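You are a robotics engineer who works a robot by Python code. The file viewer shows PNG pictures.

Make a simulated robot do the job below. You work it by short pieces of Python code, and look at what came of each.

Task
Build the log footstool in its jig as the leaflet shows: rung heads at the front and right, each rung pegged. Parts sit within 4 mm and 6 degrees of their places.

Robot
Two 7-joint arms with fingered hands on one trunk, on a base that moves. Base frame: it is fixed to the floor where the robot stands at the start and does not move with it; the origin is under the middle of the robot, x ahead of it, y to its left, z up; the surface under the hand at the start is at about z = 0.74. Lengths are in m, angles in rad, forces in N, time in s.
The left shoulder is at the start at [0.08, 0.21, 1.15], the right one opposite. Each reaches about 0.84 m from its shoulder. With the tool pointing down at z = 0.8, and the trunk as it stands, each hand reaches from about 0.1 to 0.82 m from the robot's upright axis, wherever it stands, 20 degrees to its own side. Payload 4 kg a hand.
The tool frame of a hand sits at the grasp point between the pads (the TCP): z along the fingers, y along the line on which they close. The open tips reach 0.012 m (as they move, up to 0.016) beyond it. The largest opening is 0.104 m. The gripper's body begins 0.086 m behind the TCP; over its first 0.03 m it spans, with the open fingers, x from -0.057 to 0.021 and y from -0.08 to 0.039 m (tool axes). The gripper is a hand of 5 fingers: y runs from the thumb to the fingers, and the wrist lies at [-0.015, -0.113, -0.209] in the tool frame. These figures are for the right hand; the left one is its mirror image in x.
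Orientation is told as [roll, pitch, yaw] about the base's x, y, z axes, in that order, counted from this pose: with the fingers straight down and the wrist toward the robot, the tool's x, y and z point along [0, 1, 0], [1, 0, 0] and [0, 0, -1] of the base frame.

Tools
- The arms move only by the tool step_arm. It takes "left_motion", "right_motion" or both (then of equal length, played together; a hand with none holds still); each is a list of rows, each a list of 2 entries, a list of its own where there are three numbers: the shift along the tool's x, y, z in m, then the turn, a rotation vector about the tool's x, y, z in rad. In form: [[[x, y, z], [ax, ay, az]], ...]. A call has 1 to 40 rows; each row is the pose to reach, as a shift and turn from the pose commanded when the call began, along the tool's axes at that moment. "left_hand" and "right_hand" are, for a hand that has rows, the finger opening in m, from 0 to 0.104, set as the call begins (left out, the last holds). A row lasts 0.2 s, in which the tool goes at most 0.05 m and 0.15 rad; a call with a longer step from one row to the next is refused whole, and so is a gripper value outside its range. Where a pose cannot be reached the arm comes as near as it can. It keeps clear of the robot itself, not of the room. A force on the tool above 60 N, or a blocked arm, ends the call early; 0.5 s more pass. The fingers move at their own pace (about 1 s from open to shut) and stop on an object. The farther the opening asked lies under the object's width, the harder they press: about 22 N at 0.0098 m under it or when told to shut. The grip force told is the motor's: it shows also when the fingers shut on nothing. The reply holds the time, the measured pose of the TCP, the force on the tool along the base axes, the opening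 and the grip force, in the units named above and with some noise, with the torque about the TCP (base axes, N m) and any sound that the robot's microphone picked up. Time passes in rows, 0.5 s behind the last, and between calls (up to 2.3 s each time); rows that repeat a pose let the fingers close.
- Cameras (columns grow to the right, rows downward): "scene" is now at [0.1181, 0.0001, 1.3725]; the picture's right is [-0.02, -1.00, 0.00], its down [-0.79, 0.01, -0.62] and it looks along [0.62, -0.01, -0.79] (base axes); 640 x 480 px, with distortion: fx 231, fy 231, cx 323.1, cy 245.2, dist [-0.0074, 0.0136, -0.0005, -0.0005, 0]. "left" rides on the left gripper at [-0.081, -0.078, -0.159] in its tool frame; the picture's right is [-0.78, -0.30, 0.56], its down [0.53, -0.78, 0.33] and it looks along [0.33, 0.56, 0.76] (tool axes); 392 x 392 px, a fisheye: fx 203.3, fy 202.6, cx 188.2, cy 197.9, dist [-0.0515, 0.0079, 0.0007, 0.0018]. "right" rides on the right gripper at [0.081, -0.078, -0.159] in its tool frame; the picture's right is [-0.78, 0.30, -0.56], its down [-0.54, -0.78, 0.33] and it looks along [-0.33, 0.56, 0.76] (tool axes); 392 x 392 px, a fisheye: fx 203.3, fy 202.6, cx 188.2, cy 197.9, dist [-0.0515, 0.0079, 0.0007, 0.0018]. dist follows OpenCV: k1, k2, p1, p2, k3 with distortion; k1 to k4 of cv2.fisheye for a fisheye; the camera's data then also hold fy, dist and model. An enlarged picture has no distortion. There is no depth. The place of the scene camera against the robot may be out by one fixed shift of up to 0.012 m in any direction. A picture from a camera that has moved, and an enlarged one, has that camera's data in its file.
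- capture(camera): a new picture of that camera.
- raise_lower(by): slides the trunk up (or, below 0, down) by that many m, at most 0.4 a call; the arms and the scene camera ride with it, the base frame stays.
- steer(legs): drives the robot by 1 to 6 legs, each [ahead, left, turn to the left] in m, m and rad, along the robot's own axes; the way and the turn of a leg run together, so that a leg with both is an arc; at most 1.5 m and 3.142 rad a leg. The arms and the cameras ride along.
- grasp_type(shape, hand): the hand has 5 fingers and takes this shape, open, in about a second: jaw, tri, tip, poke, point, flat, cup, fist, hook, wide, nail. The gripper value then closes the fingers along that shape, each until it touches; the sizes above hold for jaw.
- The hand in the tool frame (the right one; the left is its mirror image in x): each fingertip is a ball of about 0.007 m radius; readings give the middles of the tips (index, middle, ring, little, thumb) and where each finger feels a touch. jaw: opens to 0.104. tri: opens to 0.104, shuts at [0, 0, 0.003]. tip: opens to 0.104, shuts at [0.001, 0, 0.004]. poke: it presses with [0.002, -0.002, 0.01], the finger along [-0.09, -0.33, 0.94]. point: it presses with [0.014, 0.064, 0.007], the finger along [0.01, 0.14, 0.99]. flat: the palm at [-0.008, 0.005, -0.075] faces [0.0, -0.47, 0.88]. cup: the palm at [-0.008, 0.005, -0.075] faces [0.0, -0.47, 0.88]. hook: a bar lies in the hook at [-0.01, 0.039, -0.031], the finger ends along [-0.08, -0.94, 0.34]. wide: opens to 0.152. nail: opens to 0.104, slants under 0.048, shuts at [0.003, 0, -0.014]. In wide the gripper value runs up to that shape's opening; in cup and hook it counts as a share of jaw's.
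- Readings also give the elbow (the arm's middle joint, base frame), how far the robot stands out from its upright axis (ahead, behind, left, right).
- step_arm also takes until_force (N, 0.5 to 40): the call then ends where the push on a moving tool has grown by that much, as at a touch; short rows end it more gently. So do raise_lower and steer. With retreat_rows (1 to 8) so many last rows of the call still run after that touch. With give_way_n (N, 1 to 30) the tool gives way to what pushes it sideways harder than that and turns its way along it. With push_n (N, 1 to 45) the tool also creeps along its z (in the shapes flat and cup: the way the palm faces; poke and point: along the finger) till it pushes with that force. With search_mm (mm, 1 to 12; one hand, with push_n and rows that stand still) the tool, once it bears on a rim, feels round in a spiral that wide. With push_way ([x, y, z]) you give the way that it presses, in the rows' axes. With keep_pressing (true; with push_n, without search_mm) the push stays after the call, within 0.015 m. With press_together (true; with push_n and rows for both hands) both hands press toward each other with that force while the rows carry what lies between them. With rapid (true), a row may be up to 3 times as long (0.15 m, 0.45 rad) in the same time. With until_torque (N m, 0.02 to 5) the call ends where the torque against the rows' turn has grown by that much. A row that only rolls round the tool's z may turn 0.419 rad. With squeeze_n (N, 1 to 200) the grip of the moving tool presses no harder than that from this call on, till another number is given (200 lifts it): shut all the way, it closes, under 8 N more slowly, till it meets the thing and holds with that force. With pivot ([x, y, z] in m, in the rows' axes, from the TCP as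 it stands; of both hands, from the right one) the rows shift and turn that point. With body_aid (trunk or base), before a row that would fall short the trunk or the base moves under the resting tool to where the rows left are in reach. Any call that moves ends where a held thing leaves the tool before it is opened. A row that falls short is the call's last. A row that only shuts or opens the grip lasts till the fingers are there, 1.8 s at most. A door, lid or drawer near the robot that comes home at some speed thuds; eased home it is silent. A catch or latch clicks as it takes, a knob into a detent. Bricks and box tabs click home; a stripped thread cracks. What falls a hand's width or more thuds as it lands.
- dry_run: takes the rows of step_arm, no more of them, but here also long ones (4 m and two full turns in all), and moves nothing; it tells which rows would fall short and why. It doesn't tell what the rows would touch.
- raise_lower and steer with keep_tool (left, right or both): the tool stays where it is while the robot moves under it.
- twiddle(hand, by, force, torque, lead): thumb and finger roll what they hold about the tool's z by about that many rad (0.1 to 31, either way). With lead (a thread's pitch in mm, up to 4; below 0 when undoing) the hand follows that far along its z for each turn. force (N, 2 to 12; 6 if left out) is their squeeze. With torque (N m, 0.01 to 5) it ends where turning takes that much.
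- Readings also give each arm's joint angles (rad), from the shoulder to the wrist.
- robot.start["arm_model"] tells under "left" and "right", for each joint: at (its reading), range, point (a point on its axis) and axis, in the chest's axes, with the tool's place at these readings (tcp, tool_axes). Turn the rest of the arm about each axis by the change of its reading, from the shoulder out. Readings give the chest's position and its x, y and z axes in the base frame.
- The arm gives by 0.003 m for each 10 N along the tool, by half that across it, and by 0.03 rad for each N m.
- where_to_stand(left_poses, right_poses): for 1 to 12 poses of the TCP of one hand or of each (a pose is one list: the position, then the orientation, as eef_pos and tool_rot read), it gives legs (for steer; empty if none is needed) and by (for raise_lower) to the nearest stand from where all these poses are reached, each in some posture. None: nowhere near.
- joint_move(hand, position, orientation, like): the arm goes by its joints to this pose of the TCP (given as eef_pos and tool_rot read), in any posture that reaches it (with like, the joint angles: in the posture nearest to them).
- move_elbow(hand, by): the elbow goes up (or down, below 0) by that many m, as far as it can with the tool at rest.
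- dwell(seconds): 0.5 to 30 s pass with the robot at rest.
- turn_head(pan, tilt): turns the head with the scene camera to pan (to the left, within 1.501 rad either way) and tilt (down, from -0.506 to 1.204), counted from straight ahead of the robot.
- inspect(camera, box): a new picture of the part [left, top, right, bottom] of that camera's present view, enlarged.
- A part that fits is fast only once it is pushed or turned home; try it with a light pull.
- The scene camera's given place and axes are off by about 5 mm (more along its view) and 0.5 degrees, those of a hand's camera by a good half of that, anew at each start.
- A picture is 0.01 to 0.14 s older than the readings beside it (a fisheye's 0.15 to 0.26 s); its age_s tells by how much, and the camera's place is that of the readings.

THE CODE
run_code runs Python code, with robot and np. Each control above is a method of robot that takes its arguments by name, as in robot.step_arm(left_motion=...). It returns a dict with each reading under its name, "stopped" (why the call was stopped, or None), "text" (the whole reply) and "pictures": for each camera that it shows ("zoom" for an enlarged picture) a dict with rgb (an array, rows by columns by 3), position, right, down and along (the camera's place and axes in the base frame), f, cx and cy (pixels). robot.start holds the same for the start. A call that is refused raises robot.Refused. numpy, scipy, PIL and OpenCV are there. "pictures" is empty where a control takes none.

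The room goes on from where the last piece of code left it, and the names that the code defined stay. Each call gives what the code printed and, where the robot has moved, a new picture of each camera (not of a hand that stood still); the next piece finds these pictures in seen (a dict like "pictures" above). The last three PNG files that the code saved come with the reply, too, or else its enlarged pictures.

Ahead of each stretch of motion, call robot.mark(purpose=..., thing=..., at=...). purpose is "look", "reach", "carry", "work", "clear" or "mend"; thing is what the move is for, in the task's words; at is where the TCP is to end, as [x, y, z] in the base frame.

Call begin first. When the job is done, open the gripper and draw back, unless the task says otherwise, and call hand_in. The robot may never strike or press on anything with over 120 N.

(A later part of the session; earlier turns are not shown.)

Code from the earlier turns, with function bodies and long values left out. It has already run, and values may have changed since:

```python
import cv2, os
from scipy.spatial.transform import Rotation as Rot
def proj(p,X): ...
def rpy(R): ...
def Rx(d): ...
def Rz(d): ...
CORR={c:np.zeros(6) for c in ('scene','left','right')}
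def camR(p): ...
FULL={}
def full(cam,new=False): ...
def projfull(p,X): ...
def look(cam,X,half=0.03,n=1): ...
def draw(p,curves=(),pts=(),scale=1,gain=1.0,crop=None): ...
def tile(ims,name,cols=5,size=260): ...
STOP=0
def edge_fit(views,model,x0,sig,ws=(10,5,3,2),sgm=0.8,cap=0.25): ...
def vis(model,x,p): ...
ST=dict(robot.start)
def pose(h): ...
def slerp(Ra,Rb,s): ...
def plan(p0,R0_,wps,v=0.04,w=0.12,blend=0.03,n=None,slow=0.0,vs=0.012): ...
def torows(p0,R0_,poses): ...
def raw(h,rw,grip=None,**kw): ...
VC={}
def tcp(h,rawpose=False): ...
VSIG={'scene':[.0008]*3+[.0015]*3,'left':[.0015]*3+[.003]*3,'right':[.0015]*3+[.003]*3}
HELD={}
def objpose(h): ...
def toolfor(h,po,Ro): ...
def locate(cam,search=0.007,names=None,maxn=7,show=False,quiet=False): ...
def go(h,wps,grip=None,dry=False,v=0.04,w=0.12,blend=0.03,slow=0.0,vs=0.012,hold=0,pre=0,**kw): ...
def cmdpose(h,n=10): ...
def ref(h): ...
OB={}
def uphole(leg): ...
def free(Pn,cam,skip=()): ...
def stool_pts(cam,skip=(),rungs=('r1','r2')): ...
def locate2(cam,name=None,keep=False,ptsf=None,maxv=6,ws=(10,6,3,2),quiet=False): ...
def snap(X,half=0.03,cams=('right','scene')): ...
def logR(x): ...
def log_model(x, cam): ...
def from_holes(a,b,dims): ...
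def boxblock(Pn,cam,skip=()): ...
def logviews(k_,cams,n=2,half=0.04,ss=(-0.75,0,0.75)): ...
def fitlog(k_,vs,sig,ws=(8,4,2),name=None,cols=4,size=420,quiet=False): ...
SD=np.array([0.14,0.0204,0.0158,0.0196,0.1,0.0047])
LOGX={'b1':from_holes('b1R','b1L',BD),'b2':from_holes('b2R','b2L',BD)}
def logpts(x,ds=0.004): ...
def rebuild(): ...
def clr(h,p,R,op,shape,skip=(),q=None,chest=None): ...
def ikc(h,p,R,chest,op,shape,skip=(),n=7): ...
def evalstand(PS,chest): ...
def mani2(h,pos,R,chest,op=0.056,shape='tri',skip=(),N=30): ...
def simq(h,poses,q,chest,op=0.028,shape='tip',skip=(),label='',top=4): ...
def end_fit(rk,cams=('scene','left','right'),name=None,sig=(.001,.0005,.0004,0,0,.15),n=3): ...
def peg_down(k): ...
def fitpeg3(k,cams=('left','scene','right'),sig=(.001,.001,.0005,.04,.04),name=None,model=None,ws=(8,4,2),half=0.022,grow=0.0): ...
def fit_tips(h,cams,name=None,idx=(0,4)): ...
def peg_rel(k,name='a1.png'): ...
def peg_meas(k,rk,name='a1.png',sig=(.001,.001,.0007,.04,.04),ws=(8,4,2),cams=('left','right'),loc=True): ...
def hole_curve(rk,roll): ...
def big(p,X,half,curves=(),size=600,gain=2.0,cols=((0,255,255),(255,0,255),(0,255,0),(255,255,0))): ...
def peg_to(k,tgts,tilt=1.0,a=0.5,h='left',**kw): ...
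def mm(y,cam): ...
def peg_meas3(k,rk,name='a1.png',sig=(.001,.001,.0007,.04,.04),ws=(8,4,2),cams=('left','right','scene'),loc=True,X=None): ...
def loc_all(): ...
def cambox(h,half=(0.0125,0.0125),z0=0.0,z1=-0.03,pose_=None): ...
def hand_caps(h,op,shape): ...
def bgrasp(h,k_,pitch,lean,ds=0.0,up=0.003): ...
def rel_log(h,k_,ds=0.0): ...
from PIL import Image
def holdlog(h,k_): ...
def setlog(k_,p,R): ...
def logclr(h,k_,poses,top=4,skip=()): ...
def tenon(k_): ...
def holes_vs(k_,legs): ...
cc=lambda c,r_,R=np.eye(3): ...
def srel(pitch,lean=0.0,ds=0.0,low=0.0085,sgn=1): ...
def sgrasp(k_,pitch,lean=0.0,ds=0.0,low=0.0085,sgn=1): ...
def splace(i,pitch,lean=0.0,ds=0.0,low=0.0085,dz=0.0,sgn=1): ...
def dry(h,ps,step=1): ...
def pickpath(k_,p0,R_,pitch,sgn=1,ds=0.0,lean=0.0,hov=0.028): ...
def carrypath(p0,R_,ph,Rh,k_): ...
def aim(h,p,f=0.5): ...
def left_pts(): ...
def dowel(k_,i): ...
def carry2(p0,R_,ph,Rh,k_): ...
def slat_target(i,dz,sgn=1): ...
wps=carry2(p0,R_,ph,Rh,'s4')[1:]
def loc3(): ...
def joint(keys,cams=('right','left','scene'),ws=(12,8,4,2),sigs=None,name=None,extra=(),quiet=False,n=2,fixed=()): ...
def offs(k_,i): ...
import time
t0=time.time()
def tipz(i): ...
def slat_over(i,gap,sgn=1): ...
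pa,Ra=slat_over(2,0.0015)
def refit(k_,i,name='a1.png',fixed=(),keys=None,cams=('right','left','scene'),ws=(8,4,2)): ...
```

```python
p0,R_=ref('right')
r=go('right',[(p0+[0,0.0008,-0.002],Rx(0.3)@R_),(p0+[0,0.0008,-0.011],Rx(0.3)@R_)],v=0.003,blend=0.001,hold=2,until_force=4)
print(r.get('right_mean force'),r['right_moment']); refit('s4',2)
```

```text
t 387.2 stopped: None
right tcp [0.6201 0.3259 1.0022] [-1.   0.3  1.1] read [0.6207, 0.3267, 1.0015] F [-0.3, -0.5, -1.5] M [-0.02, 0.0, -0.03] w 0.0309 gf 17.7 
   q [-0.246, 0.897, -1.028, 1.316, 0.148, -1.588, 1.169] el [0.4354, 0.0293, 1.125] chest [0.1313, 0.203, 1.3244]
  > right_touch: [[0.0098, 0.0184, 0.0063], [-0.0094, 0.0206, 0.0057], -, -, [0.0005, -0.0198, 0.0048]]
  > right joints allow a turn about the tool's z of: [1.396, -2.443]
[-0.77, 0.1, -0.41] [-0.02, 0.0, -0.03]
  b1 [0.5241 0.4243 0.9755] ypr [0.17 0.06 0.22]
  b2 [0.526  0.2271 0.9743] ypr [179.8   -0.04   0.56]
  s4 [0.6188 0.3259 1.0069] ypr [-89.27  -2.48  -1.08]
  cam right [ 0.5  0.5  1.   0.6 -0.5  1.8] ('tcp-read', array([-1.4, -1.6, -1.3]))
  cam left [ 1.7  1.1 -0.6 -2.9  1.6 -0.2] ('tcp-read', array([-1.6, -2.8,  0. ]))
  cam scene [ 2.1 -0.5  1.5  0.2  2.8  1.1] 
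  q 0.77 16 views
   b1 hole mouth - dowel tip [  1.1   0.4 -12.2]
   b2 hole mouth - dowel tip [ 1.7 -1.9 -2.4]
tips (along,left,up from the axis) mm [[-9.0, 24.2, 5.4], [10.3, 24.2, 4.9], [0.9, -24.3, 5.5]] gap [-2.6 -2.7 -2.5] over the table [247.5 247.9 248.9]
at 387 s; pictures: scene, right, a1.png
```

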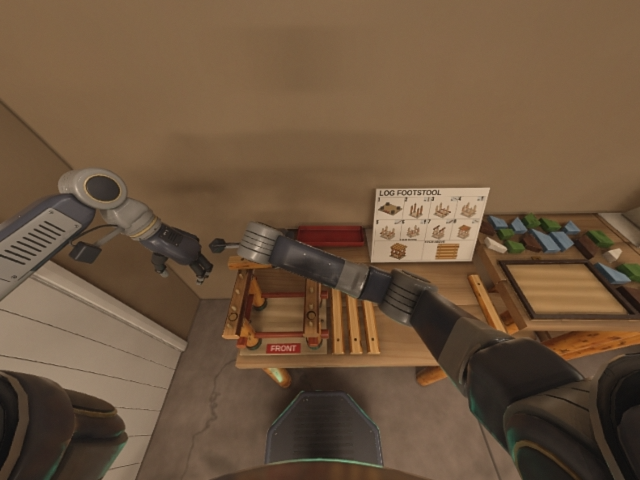

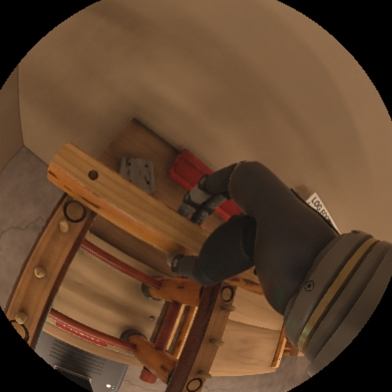

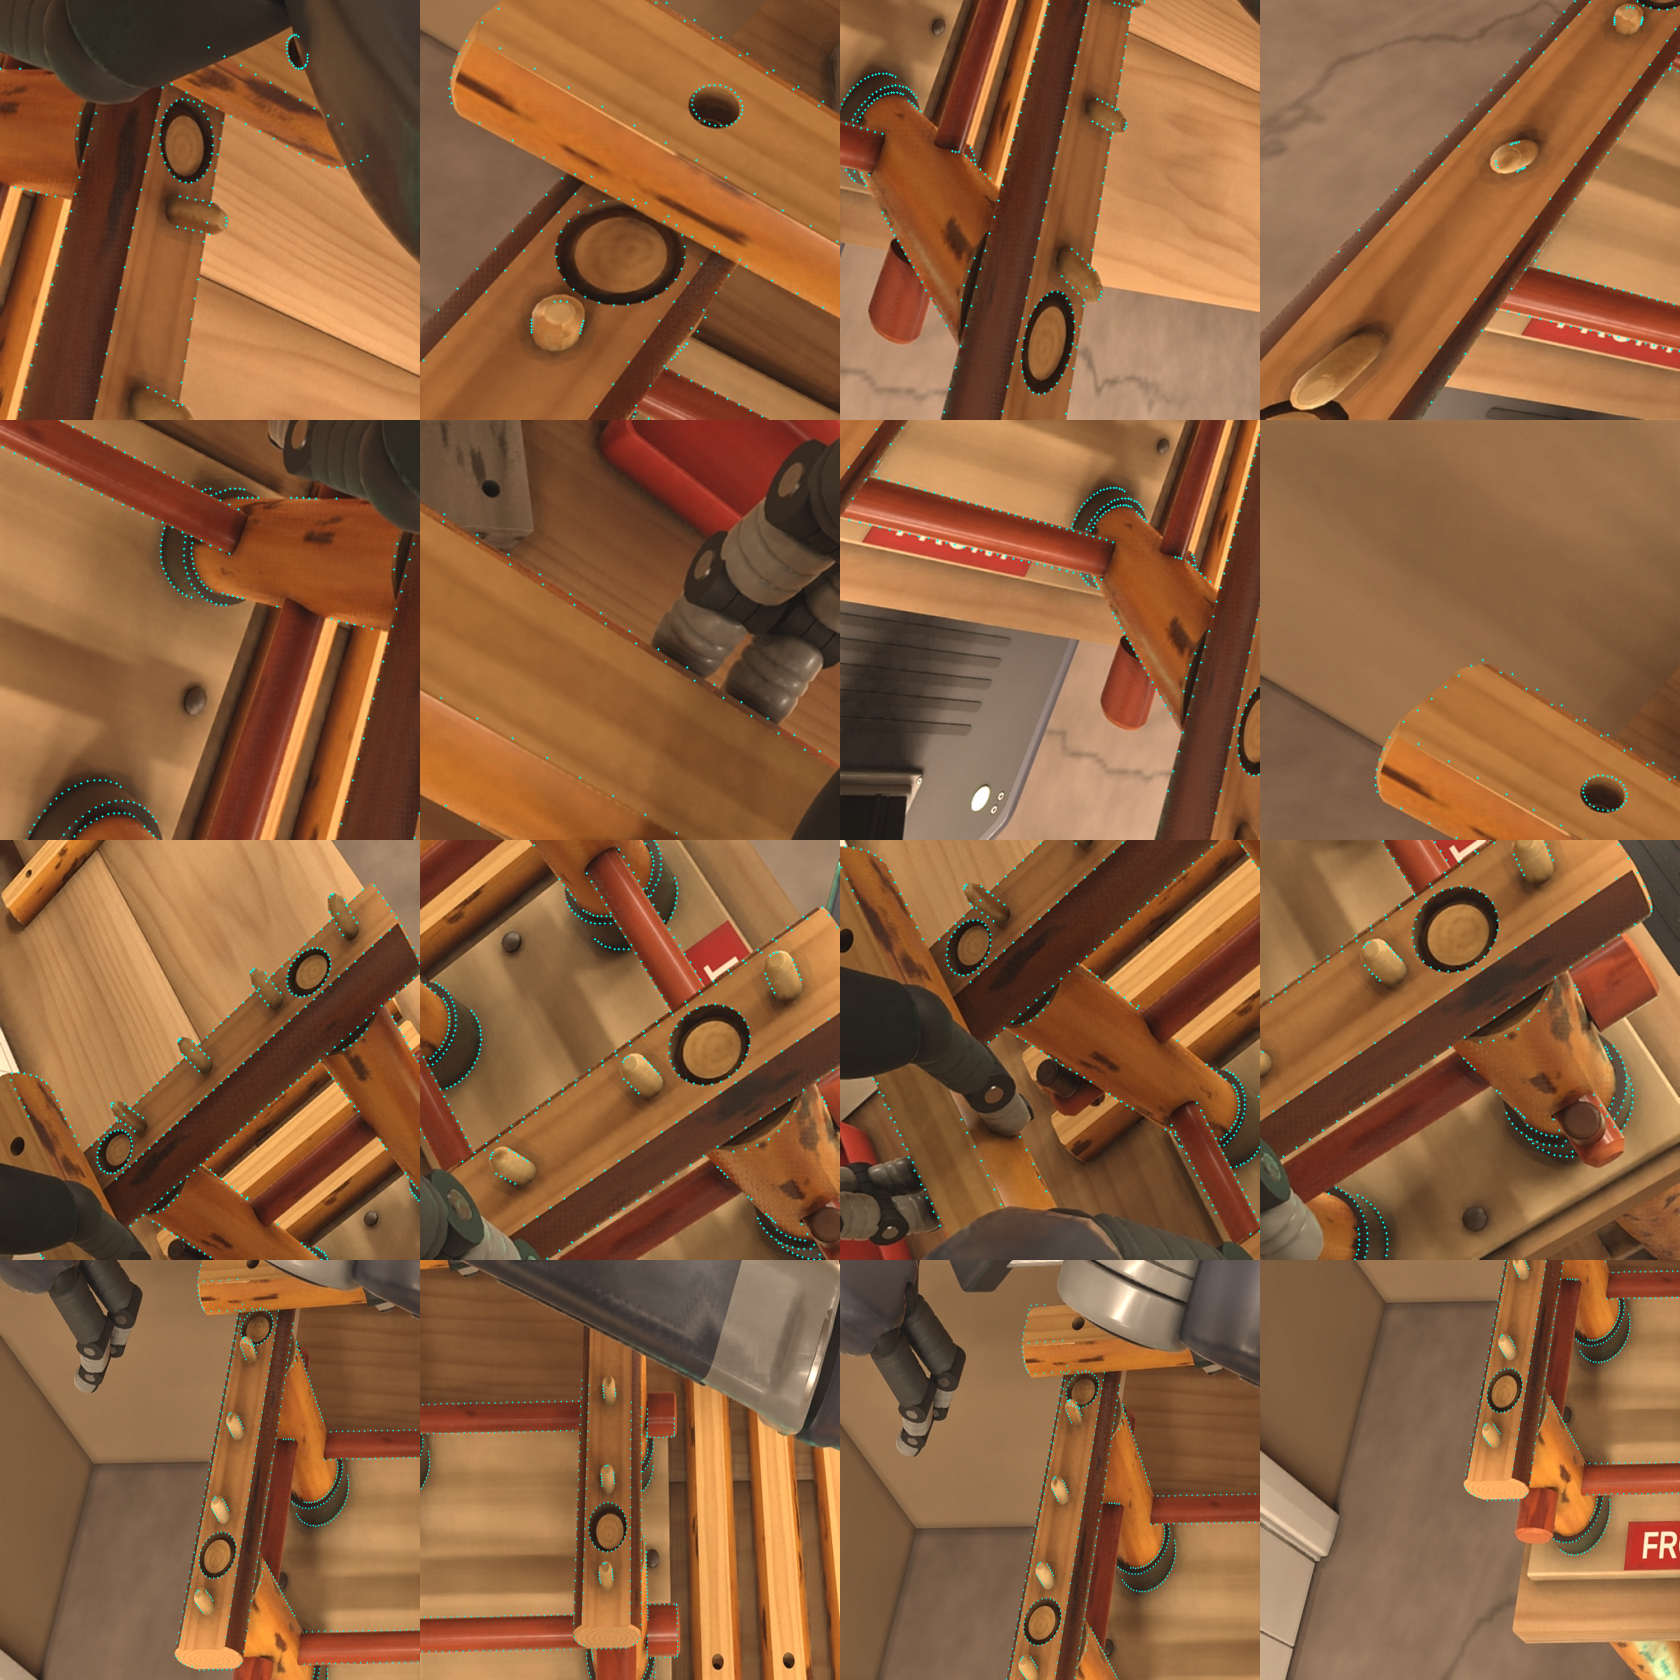

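```python
joint(['b1','b2','s4'],name='a1.png',ws=(10,6,3,2),n=3); offs('s4',2); print(tcp('right')[0],ref('right')[0],pose('right')[0],cmdpose('right',8)[0])
ims=[]
x=LOGX['s4']; R=logR(x)
for cam,b_,s_ in [('right','b1',-1),('right','b2',1),('left','b2',1),('scene','b1',-1)]:
    c=x[:3]+R@[s_*x[10],0,-0.01]; v=look(cam,c,0.03,n=4); ims.append(big(v,c,0.04,[log_model(x,v['position'])[0][log_model(x,v['position'])[2]>0]],size=700,gain=1.5))
tile(ims,'a2.png',2,700)
```

```text
b1 [0.524  0.4243 0.9757] ypr [0.13 0.06 0.18]
  b2 [0.526  0.2272 0.9742] ypr [179.82  -0.02   0.52]
  s4 [0.6184 0.3262 1.0066] ypr [-89.27  -3.    -0.37]
  cam right [-0.  -0.2  0.4  1.   0.   0.1] ('tcp-read', array([-1.4, -1.6, -1.6]))
  cam left [ 0.2  0.5  0.3 -0.5  0.3 -0.4] ('tcp-read', array([-1.7, -3.1, -0.2]))
  cam scene [ 0.2 -0.1 -0.2  0.   0.   0.6] 
  q 0.79 16 views
   b1 hole mouth - dowel tip [  1.    0.6 -13.6]
   b2 hole mouth - dowel tip [ 1.6 -1.7 -1.6]
[0.6193 0.3251 0.9999] [0.6178 0.3247 0.9981] [0.6207 0.3267 1.0015] [0.6192 0.3263 0.9997]
at 387 s; pictures: scene, a1.png, a2.png
```

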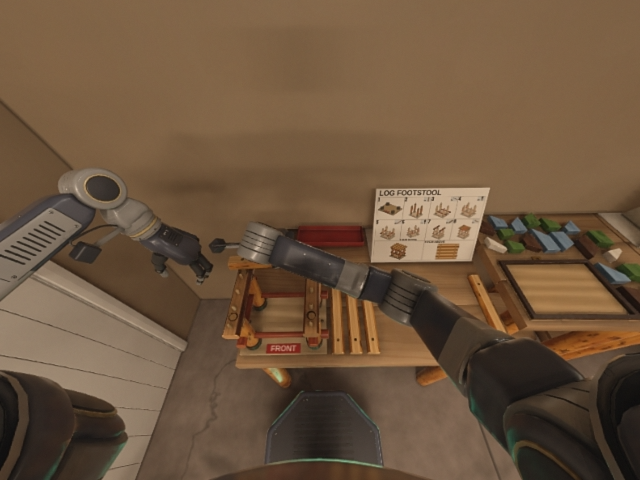

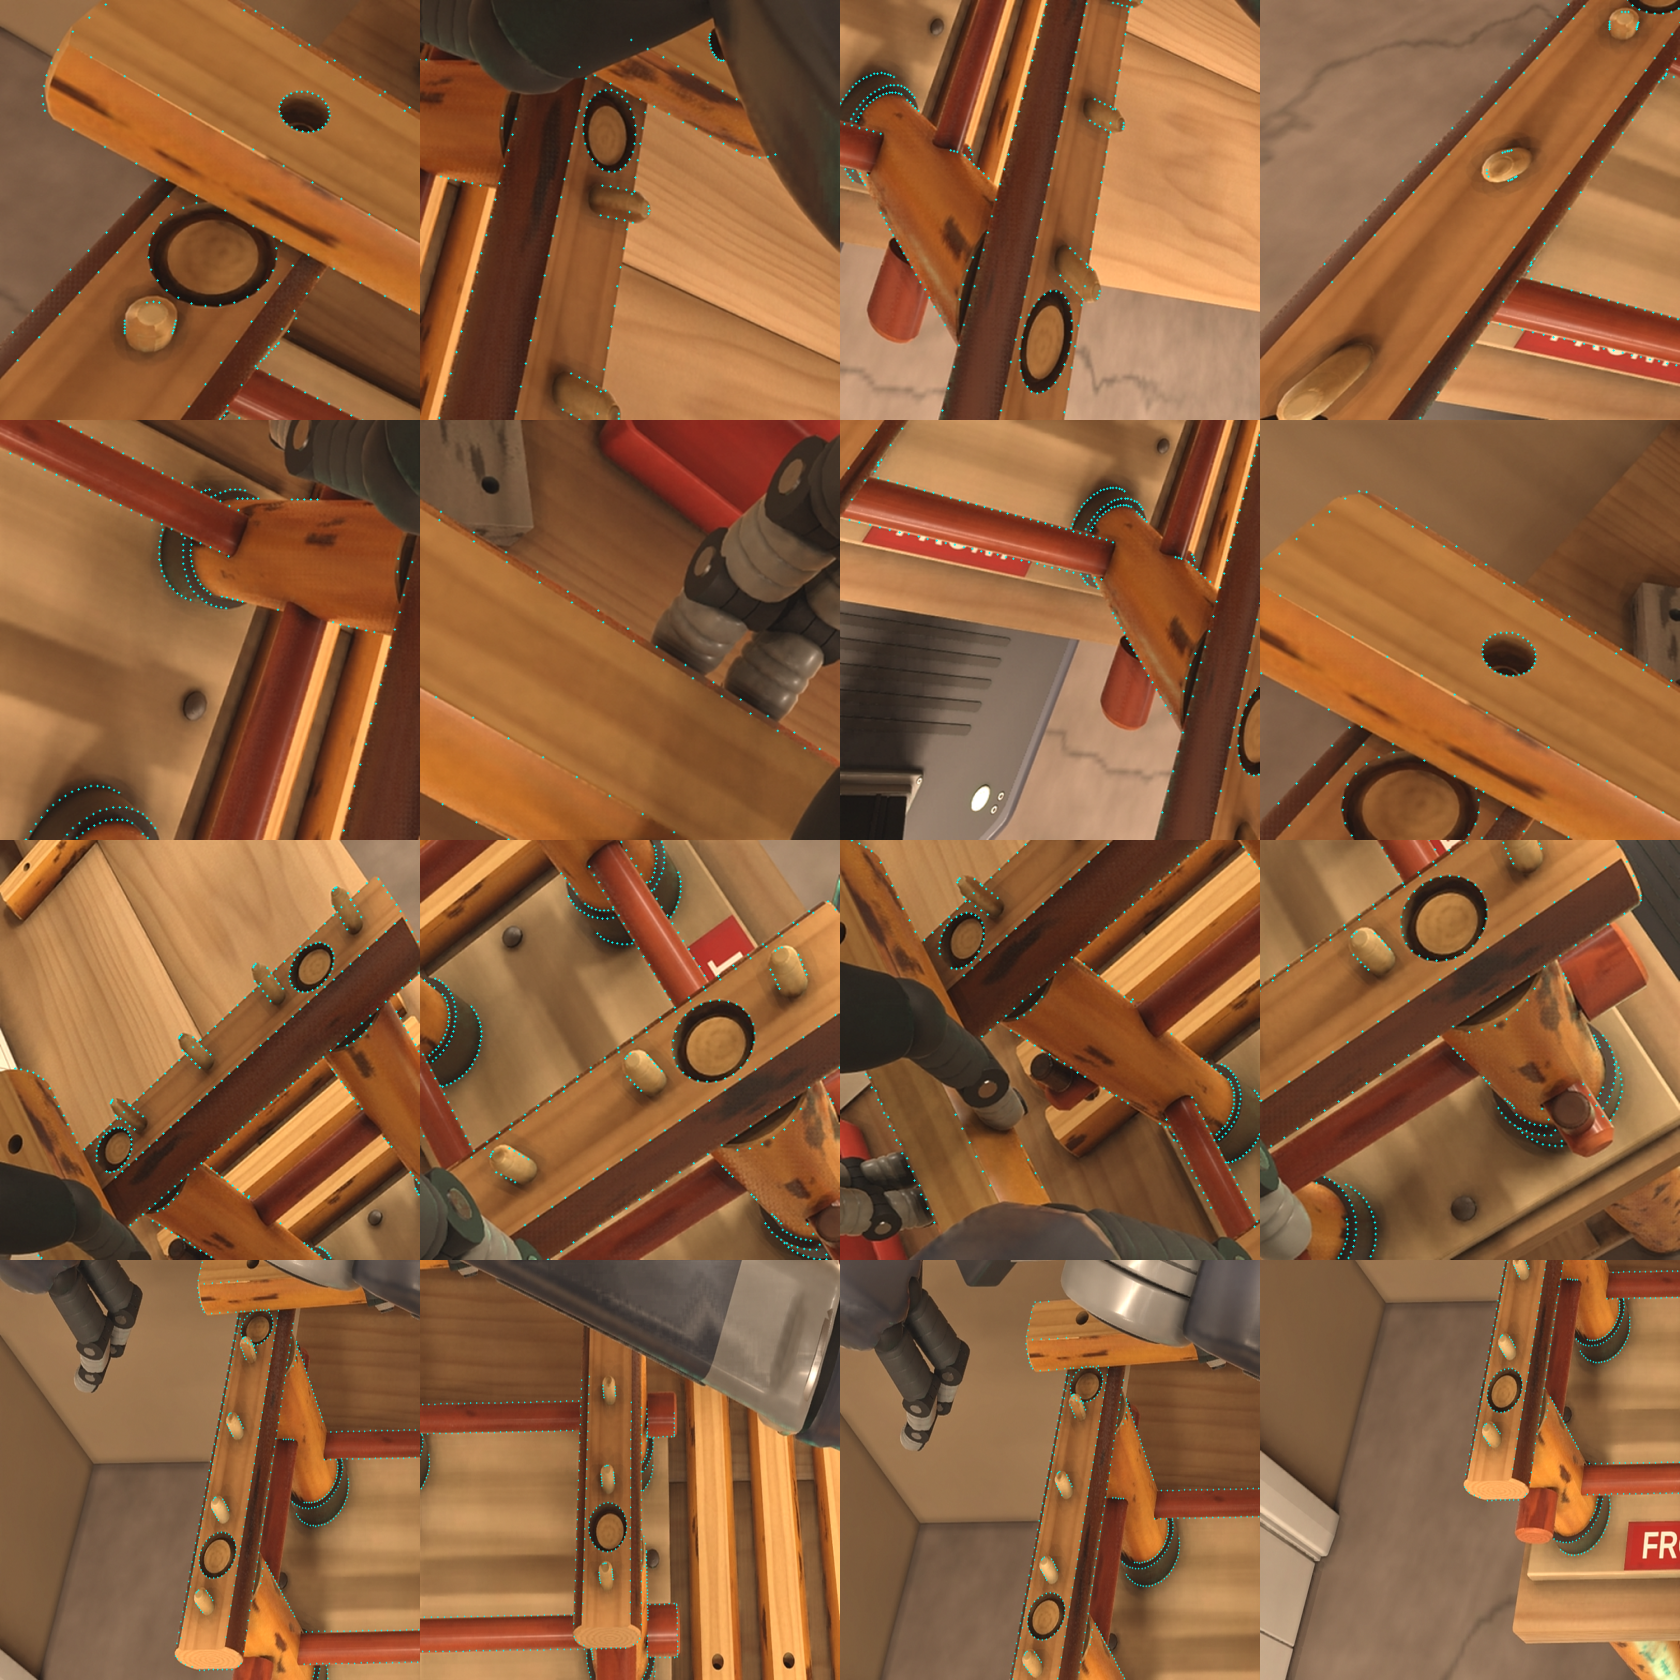

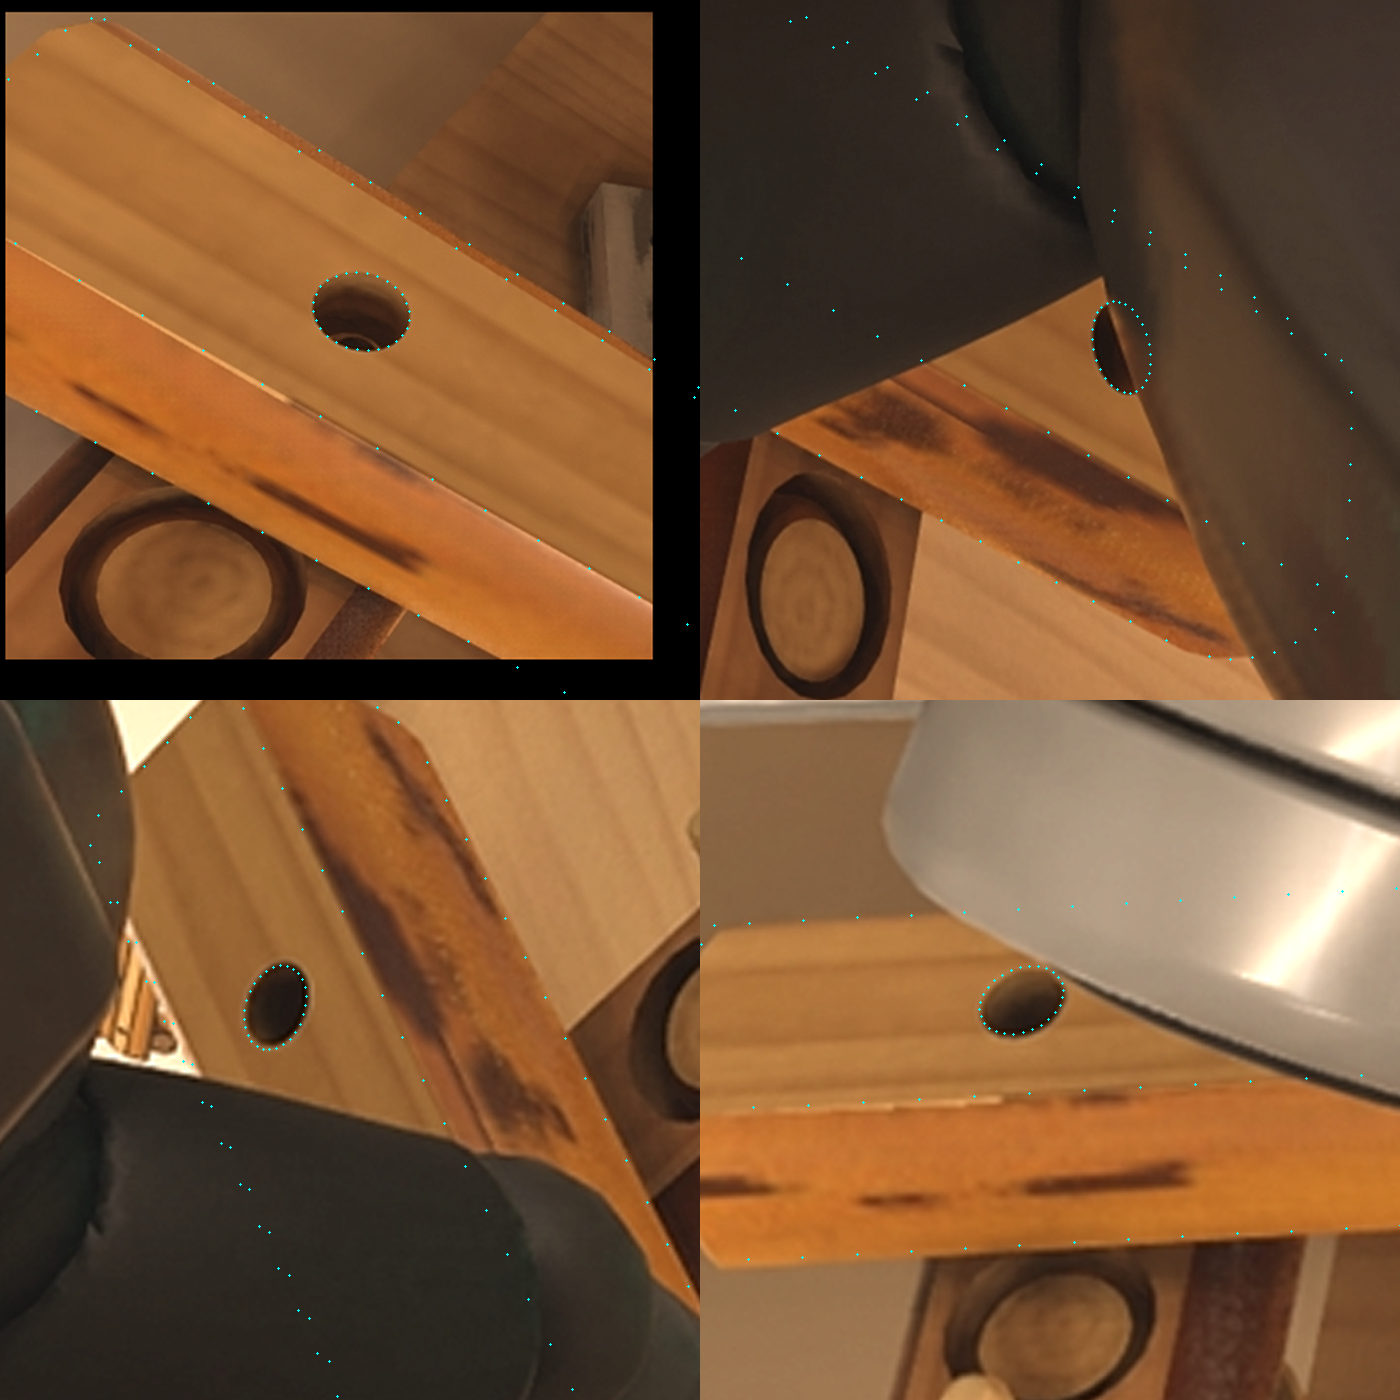

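```python
p0,R_=ref('right'); sh=np.array([-0.0016,0.0013,0])
rw=torows(p0,R_,[(p0+sh*0.6,R_),(p0+sh,Rx(0.5)@R_),(p0+sh+[0,0,-0.0005],Rx(1.3)@R_),(p0+sh+[0,0,-0.002],Rx(2)@R_)]+[(p0+sh+[0.0004,-0.0004,-z_],Rx(2)@R_) for z_ in (0.004,0.007,0.010,0.012,0.014,0.015,0.015,0.015)])
r=raw('right',rw,until_force=7)
print(r.get('right_mean force'),r['right_moment']); refit('s4',2,ws=(14,10,6,3,2))
```

```text
t 390.1 stopped: stopped in row 12 (right hand): the force on the tool changed by as much as was asked; the commanded pose now lies on the row's line, as far along as the tool got
right tcp [0.6175 0.3263 0.9909] [ 1.1 -0.1  0.9] read [0.618, 0.3259, 0.9905] F [0.4, 0.3, 0.8] M [0.03, -0.05, 0.03] w 0.0311 gf 18.0 
   q [-0.225, 0.853, -1.033, 1.335, 0.122, -1.543, 1.187] el [0.4261, 0.0247, 1.1182] chest [0.1311, 0.2028, 1.3243]
  > right_touch: [[0.0091, 0.0191, 0.0055], [-0.0081, 0.0195, 0.0049], -, -, [0.0005, -0.0199, 0.0054]]
  > right joints allow a turn about the tool's z of: [1.396, -2.443]
  > stopped in row 12 (right hand): the force on the tool changed by as much as was asked; the commanded pose now lies on the row's line, as far along as the tool got
[-0.36, -0.25, 6.75] [0.03, -0.05, 0.03]
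  b1 [0.5233 0.4242 0.9749] ypr [0.53 0.04 0.35]
  b2 [0.5262 0.2269 0.9741] ypr [179.8   -0.     0.56]
  s4 [0.617  0.3257 0.9938] ypr [-88.76   0.01  -0.73]
  cam right [-1.   0.9  1.6  0.1 -1.2  0.2] ('tcp-read', array([-0.1, -0.8, -2.2]))
  cam left [ 0.6  0.9  0.7 -1.1  0.2  0.2] ('tcp-read', array([-0.9, -3. , -1.1]))
  cam scene [ 1.3  0.   2.3 -0.6  2.1  1. ] 
  q 0.77 16 views
   b1 hole mouth - dowel tip [ -0.7   0.7 -20.5]
   b2 hole mouth - dowel tip [  0.7  -1.1 -19.8]
tips (along,left,up from the axis) mm [[-8.4, 23.8, 6.7], [9.2, 24.1, 7.5], [0.8, -24.0, 6.7]] gap [-2.7 -2.2 -2.5] over the table [236.2 236.9 236.8]
at 390 s; pictures: scene, right, a1.png
```

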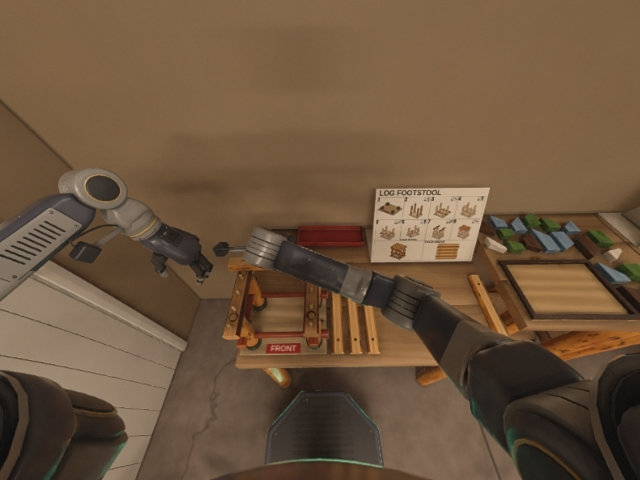

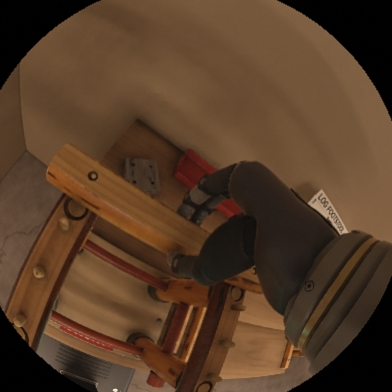

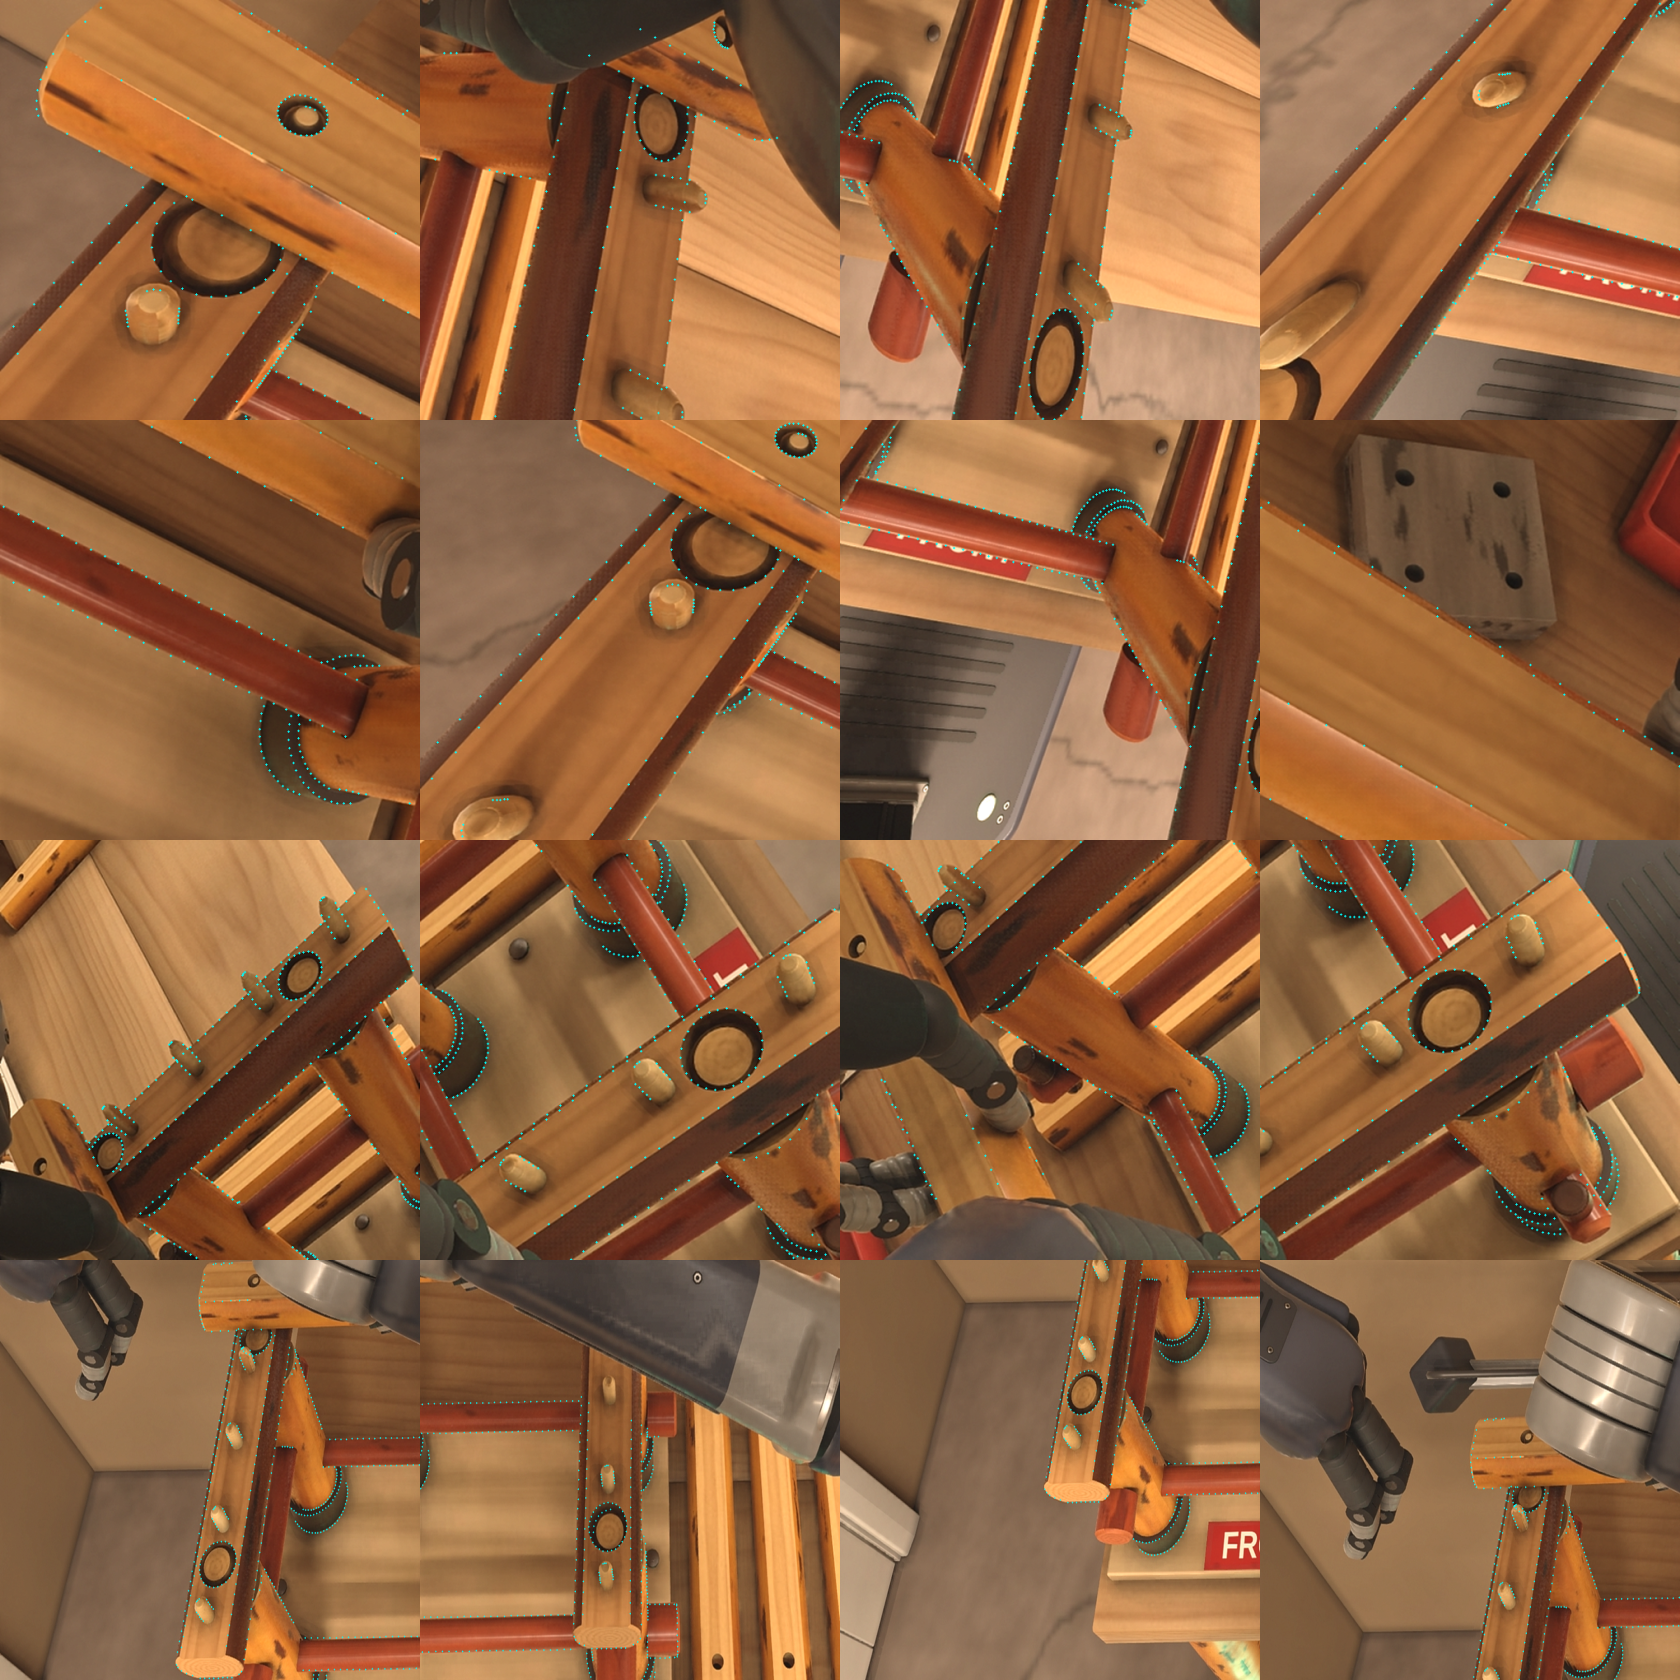

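```python
HELD['what']=(); rebuild(); OB['lefthand']=left_pts(); ch=ST['chest position']; q0=np.array(ST['right_joint angles'])
LOW=0.0075
vs=logviews('s5',['scene']); fitlog('s5',vs,[0.002,0.002,0.0001,0.02,0,0],name='a1.png')
p0,R_=ref('right'); pg,Rg=sgrasp('s5',0,low=LOW,sgn=-1); print(pg,rpy(Rg))
def vis_plan(wps,label,op=0.05,skip=(),p=None,q=None,**k):
    p0,R_=p or ref('right'); ps=plan(p0,R_,wps,**k); qq=simq('right',ps,ST['right_joint angles'] if q is None else q,ST['chest position'],op,'tri',skip,label,5); return ps,qq
for a,b in [(0.1,0.5),(0.2,0.7),(0.0,0.3)]:
    wps=[(p0+[0,0,0.045],R_),(np.array([0.61,0.10,1.025]),slerp(R_,Rg,a)),(np.array([0.585,-0.2,0.9]),slerp(R_,Rg,b)),(pg+[0,0,0.07],Rg),(pg+[0,0,0.026],Rg)]
    ps,qq=vis_plan(wps,'s5 %g'%a,v=0.04); print(dry('right',ps+[(pg,Rg)]))
    qq=simq('right',plan(*ps[-1],[(pg,Rg)]),qq,ch,0.05,'tri',('s5',),'  down',3)
    ph,Rh=splace(0,0,low=LOW,dz=0.034,sgn=-1)
    w2=[(pg+[0,0,0.05],Rg),(np.array([0.585,-0.2,0.9]),slerp(Rh,Rg,b)),(np.array([0.57,0.0,1.045]),slerp(Rh,Rg,a)),(ph+[0,-0.08,0.03],Rh),(ph+[0,0,0.025],Rh),(ph,Rh)]
    ps2,qq=vis_plan(w2,'  carry',0.034,('s5',),(pg,Rg),qq,v=0.035); x=LOGX['s5']; HELD['right']=(Rg.T@(x[:3]-pg),Rg.T@logR(x)); logclr('right','s5',ps2[1:],5)
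    print(dry('right',ps[::2]+[(pg,Rg)]+ps2[::2]+[ps2[-1]]))
```

```text
s5 [ 0.5561 -0.3967  0.761 ] ypr [-0.18  0.    0.  ] q 0.96 
[ 0.556  -0.3972  0.753 ] [ 0.      0.     -1.5739]
s5 0.1 25 rows err 0.0001 margin 0.31 q [ 1.03  0.63 -0.83  0.72 -0.21 -1.01  1.4 ] el [ 0.28 -0.16  1.07] [(7, 's4', 'thumbtip', 0), (15, 's5', 'tip0', 24), (26, 'table', 'tip0', 24), (28, 'b2', 'thumbtip', 4), (39, 'lefthand', 'cam', 0)]
['every row is in reach']
  down 3 rows err 0.0 margin 0.55 q [ 0.97  0.65 -0.83  0.58 -0.21 -0.92  1.47] el [ 0.29 -0.16  1.08] [(0, 'table', 'tip1', 2), (155, 'leaflet', 'cam', 2), (309, 'wall', 'cam', 0)]
  carry 27 rows err 0.0001 margin 0.07 q [-0.3   0.79 -1.06  1.6   0.06 -1.84  1.3 ] el [0.41 0.04 1.11] [(12, 'table', 'tip1', 0), (44, 's4', 'finger0', 26), (46, 'b2', 'tip0', 21), (70, 'leg3', 'tip0', 21), (75, 'leg4', 'thumbtip', 21)]
  held part [(np.float64(18.3), 'lefthand', 23), (np.float64(20.3), 'b1', 25), (np.float64(21.3), 'b2', 25), (np.float64(40.0), 'table', 0), (np.float64(41.7), 's4', 15)]
['every row is in reach']
s5 0.2 24 rows err 0.0001 margin 0.24 q [ 1.03  0.63 -0.83  0.72 -0.2  -1.01  1.4 ] el [ 0.28 -0.16  1.07] [(6, 's4', 'thumbtip', 0), (15, 's5', 'tip0', 23), (26, 'b2', 'thumbtip', 4), (26, 'table', 'tip0', 23), (39, 'lefthand', 'cam', 0)]
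['every row is in reach']
  down 3 rows err 0.0 margin 0.55 q [ 0.97  0.65 -0.83  0.58 -0.21 -0.92  1.47] el [ 0.29 -0.16  1.08] [(0, 'table', 'tip1', 2), (155, 'leaflet', 'cam', 2), (309, 'wall', 'cam', 0)]
  carry 27 rows err 0.0001 margin 0.07 q [-0.3   0.78 -1.06  1.6   0.05 -1.84  1.29] el [0.41 0.04 1.11] [(12, 'table', 'tip0', 0), (44, 's4', 'finger0', 26), (46, 'b2', 'tip0', 21), (70, 'leg3', 'tip0', 21), (75, 'leg4', 'thumbtip', 21)]
  held part [(np.float64(18.0), 'lefthand', 23), (np.float64(20.3), 'b1', 25), (np.float64(21.3), 'b2', 25), (np.float64(39.5), 'table', 0), (np.float64(41.3), 's4', 16)]
['every row is in reach']
s5 0 28 rows err 0.0001 margin 0.35 q [ 1.02  0.63 -0.8   0.72 -0.22 -1.01  1.4 ] el [ 0.28 -0.16  1.07] [(6, 's4', 'thumbtip', 0), (15, 's5', 'tip0', 27), (26, 'table', 'tip0', 27), (28, 'b2', 'thumbtip', 4), (39, 'lefthand', 'cam', 0)]
['every row is in reach']
  down 3 rows err 0.0 margin 0.55 q [ 0.97  0.65 -0.81  0.58 -0.22 -0.92  1.46] el [ 0.29 -0.16  1.08] [(0, 'table', 'tip1', 2), (155, 'leaflet', 'cam', 2), (309, 'wall', 'cam', 0)]
  carry 30 rows err 0.0002 margin 0.07 q [-0.3   0.79 -1.06  1.6   0.06 -1.84  1.3 ] el [0.41 0.04 1.11] [(12, 'table', 'tip0', 0), (44, 's4', 'finger0', 29), (46, 'b2', 'tip0', 24), (70, 'leg3', 'tip0', 24), (75, 'leg4', 'thumbtip', 24)]
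  held part [(np.float64(17.5), 'lefthand', 26), (np.float64(20.3), 'b1', 28), (np.float64(21.3), 'b2', 28), (np.float64(38.8), 'table', 0), (np.float64(48.3), 's4', 18)]
['every row is in reach']
at 390 s; pictures: scene, a1.png
```

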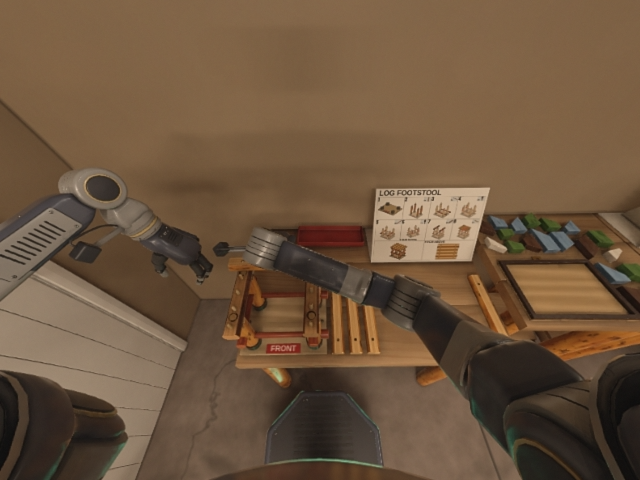

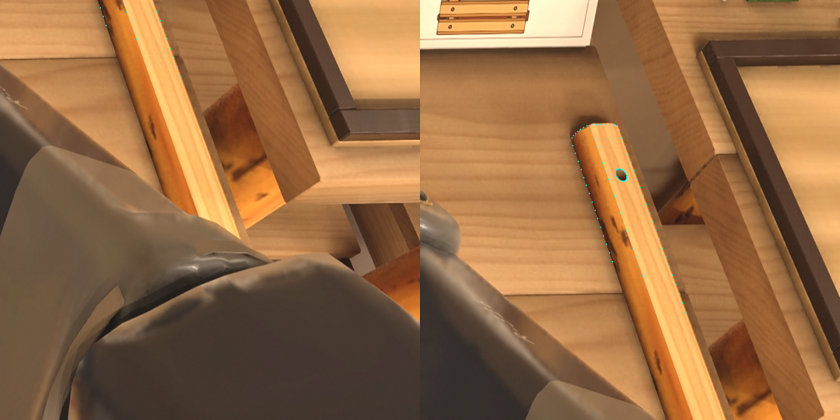

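```python
ims=[]; VV={}
for cam in ('scene','left','right'):
    v=look(cam,[0.62,-0.50,0.75],0.3,n=2); VV[cam]=v
    if v is None: continue
    im=np.ascontiguousarray(cv2.resize(np.clip(v['rgb']*1.3,0,255).astype(np.uint8),None,fx=2,fy=2,interpolation=cv2.INTER_CUBIC))
    for y_,z_,col in [(-0.43,0.7412,(0,255,255)),(-0.5,0.7412,(255,0,255))]:
        for u_,v_ in proj(v,np.c_[np.arange(0.4,0.98,0.02),[y_]*29,[z_]*29])*2: cv2.circle(im,(int(u_),int(v_)),1,col,-1)
    Image.fromarray(im).save(f'n_{cam}.png')
print({k_:(None if v is None else v['rgb'].shape) for k_,v in VV.items()})
```

```text
{'scene': (480, 640, 3), 'left': (392, 392, 3), 'right': (392, 392, 3)}
at 390 s; pictures: n_scene.png, n_left.png, n_right.png
```

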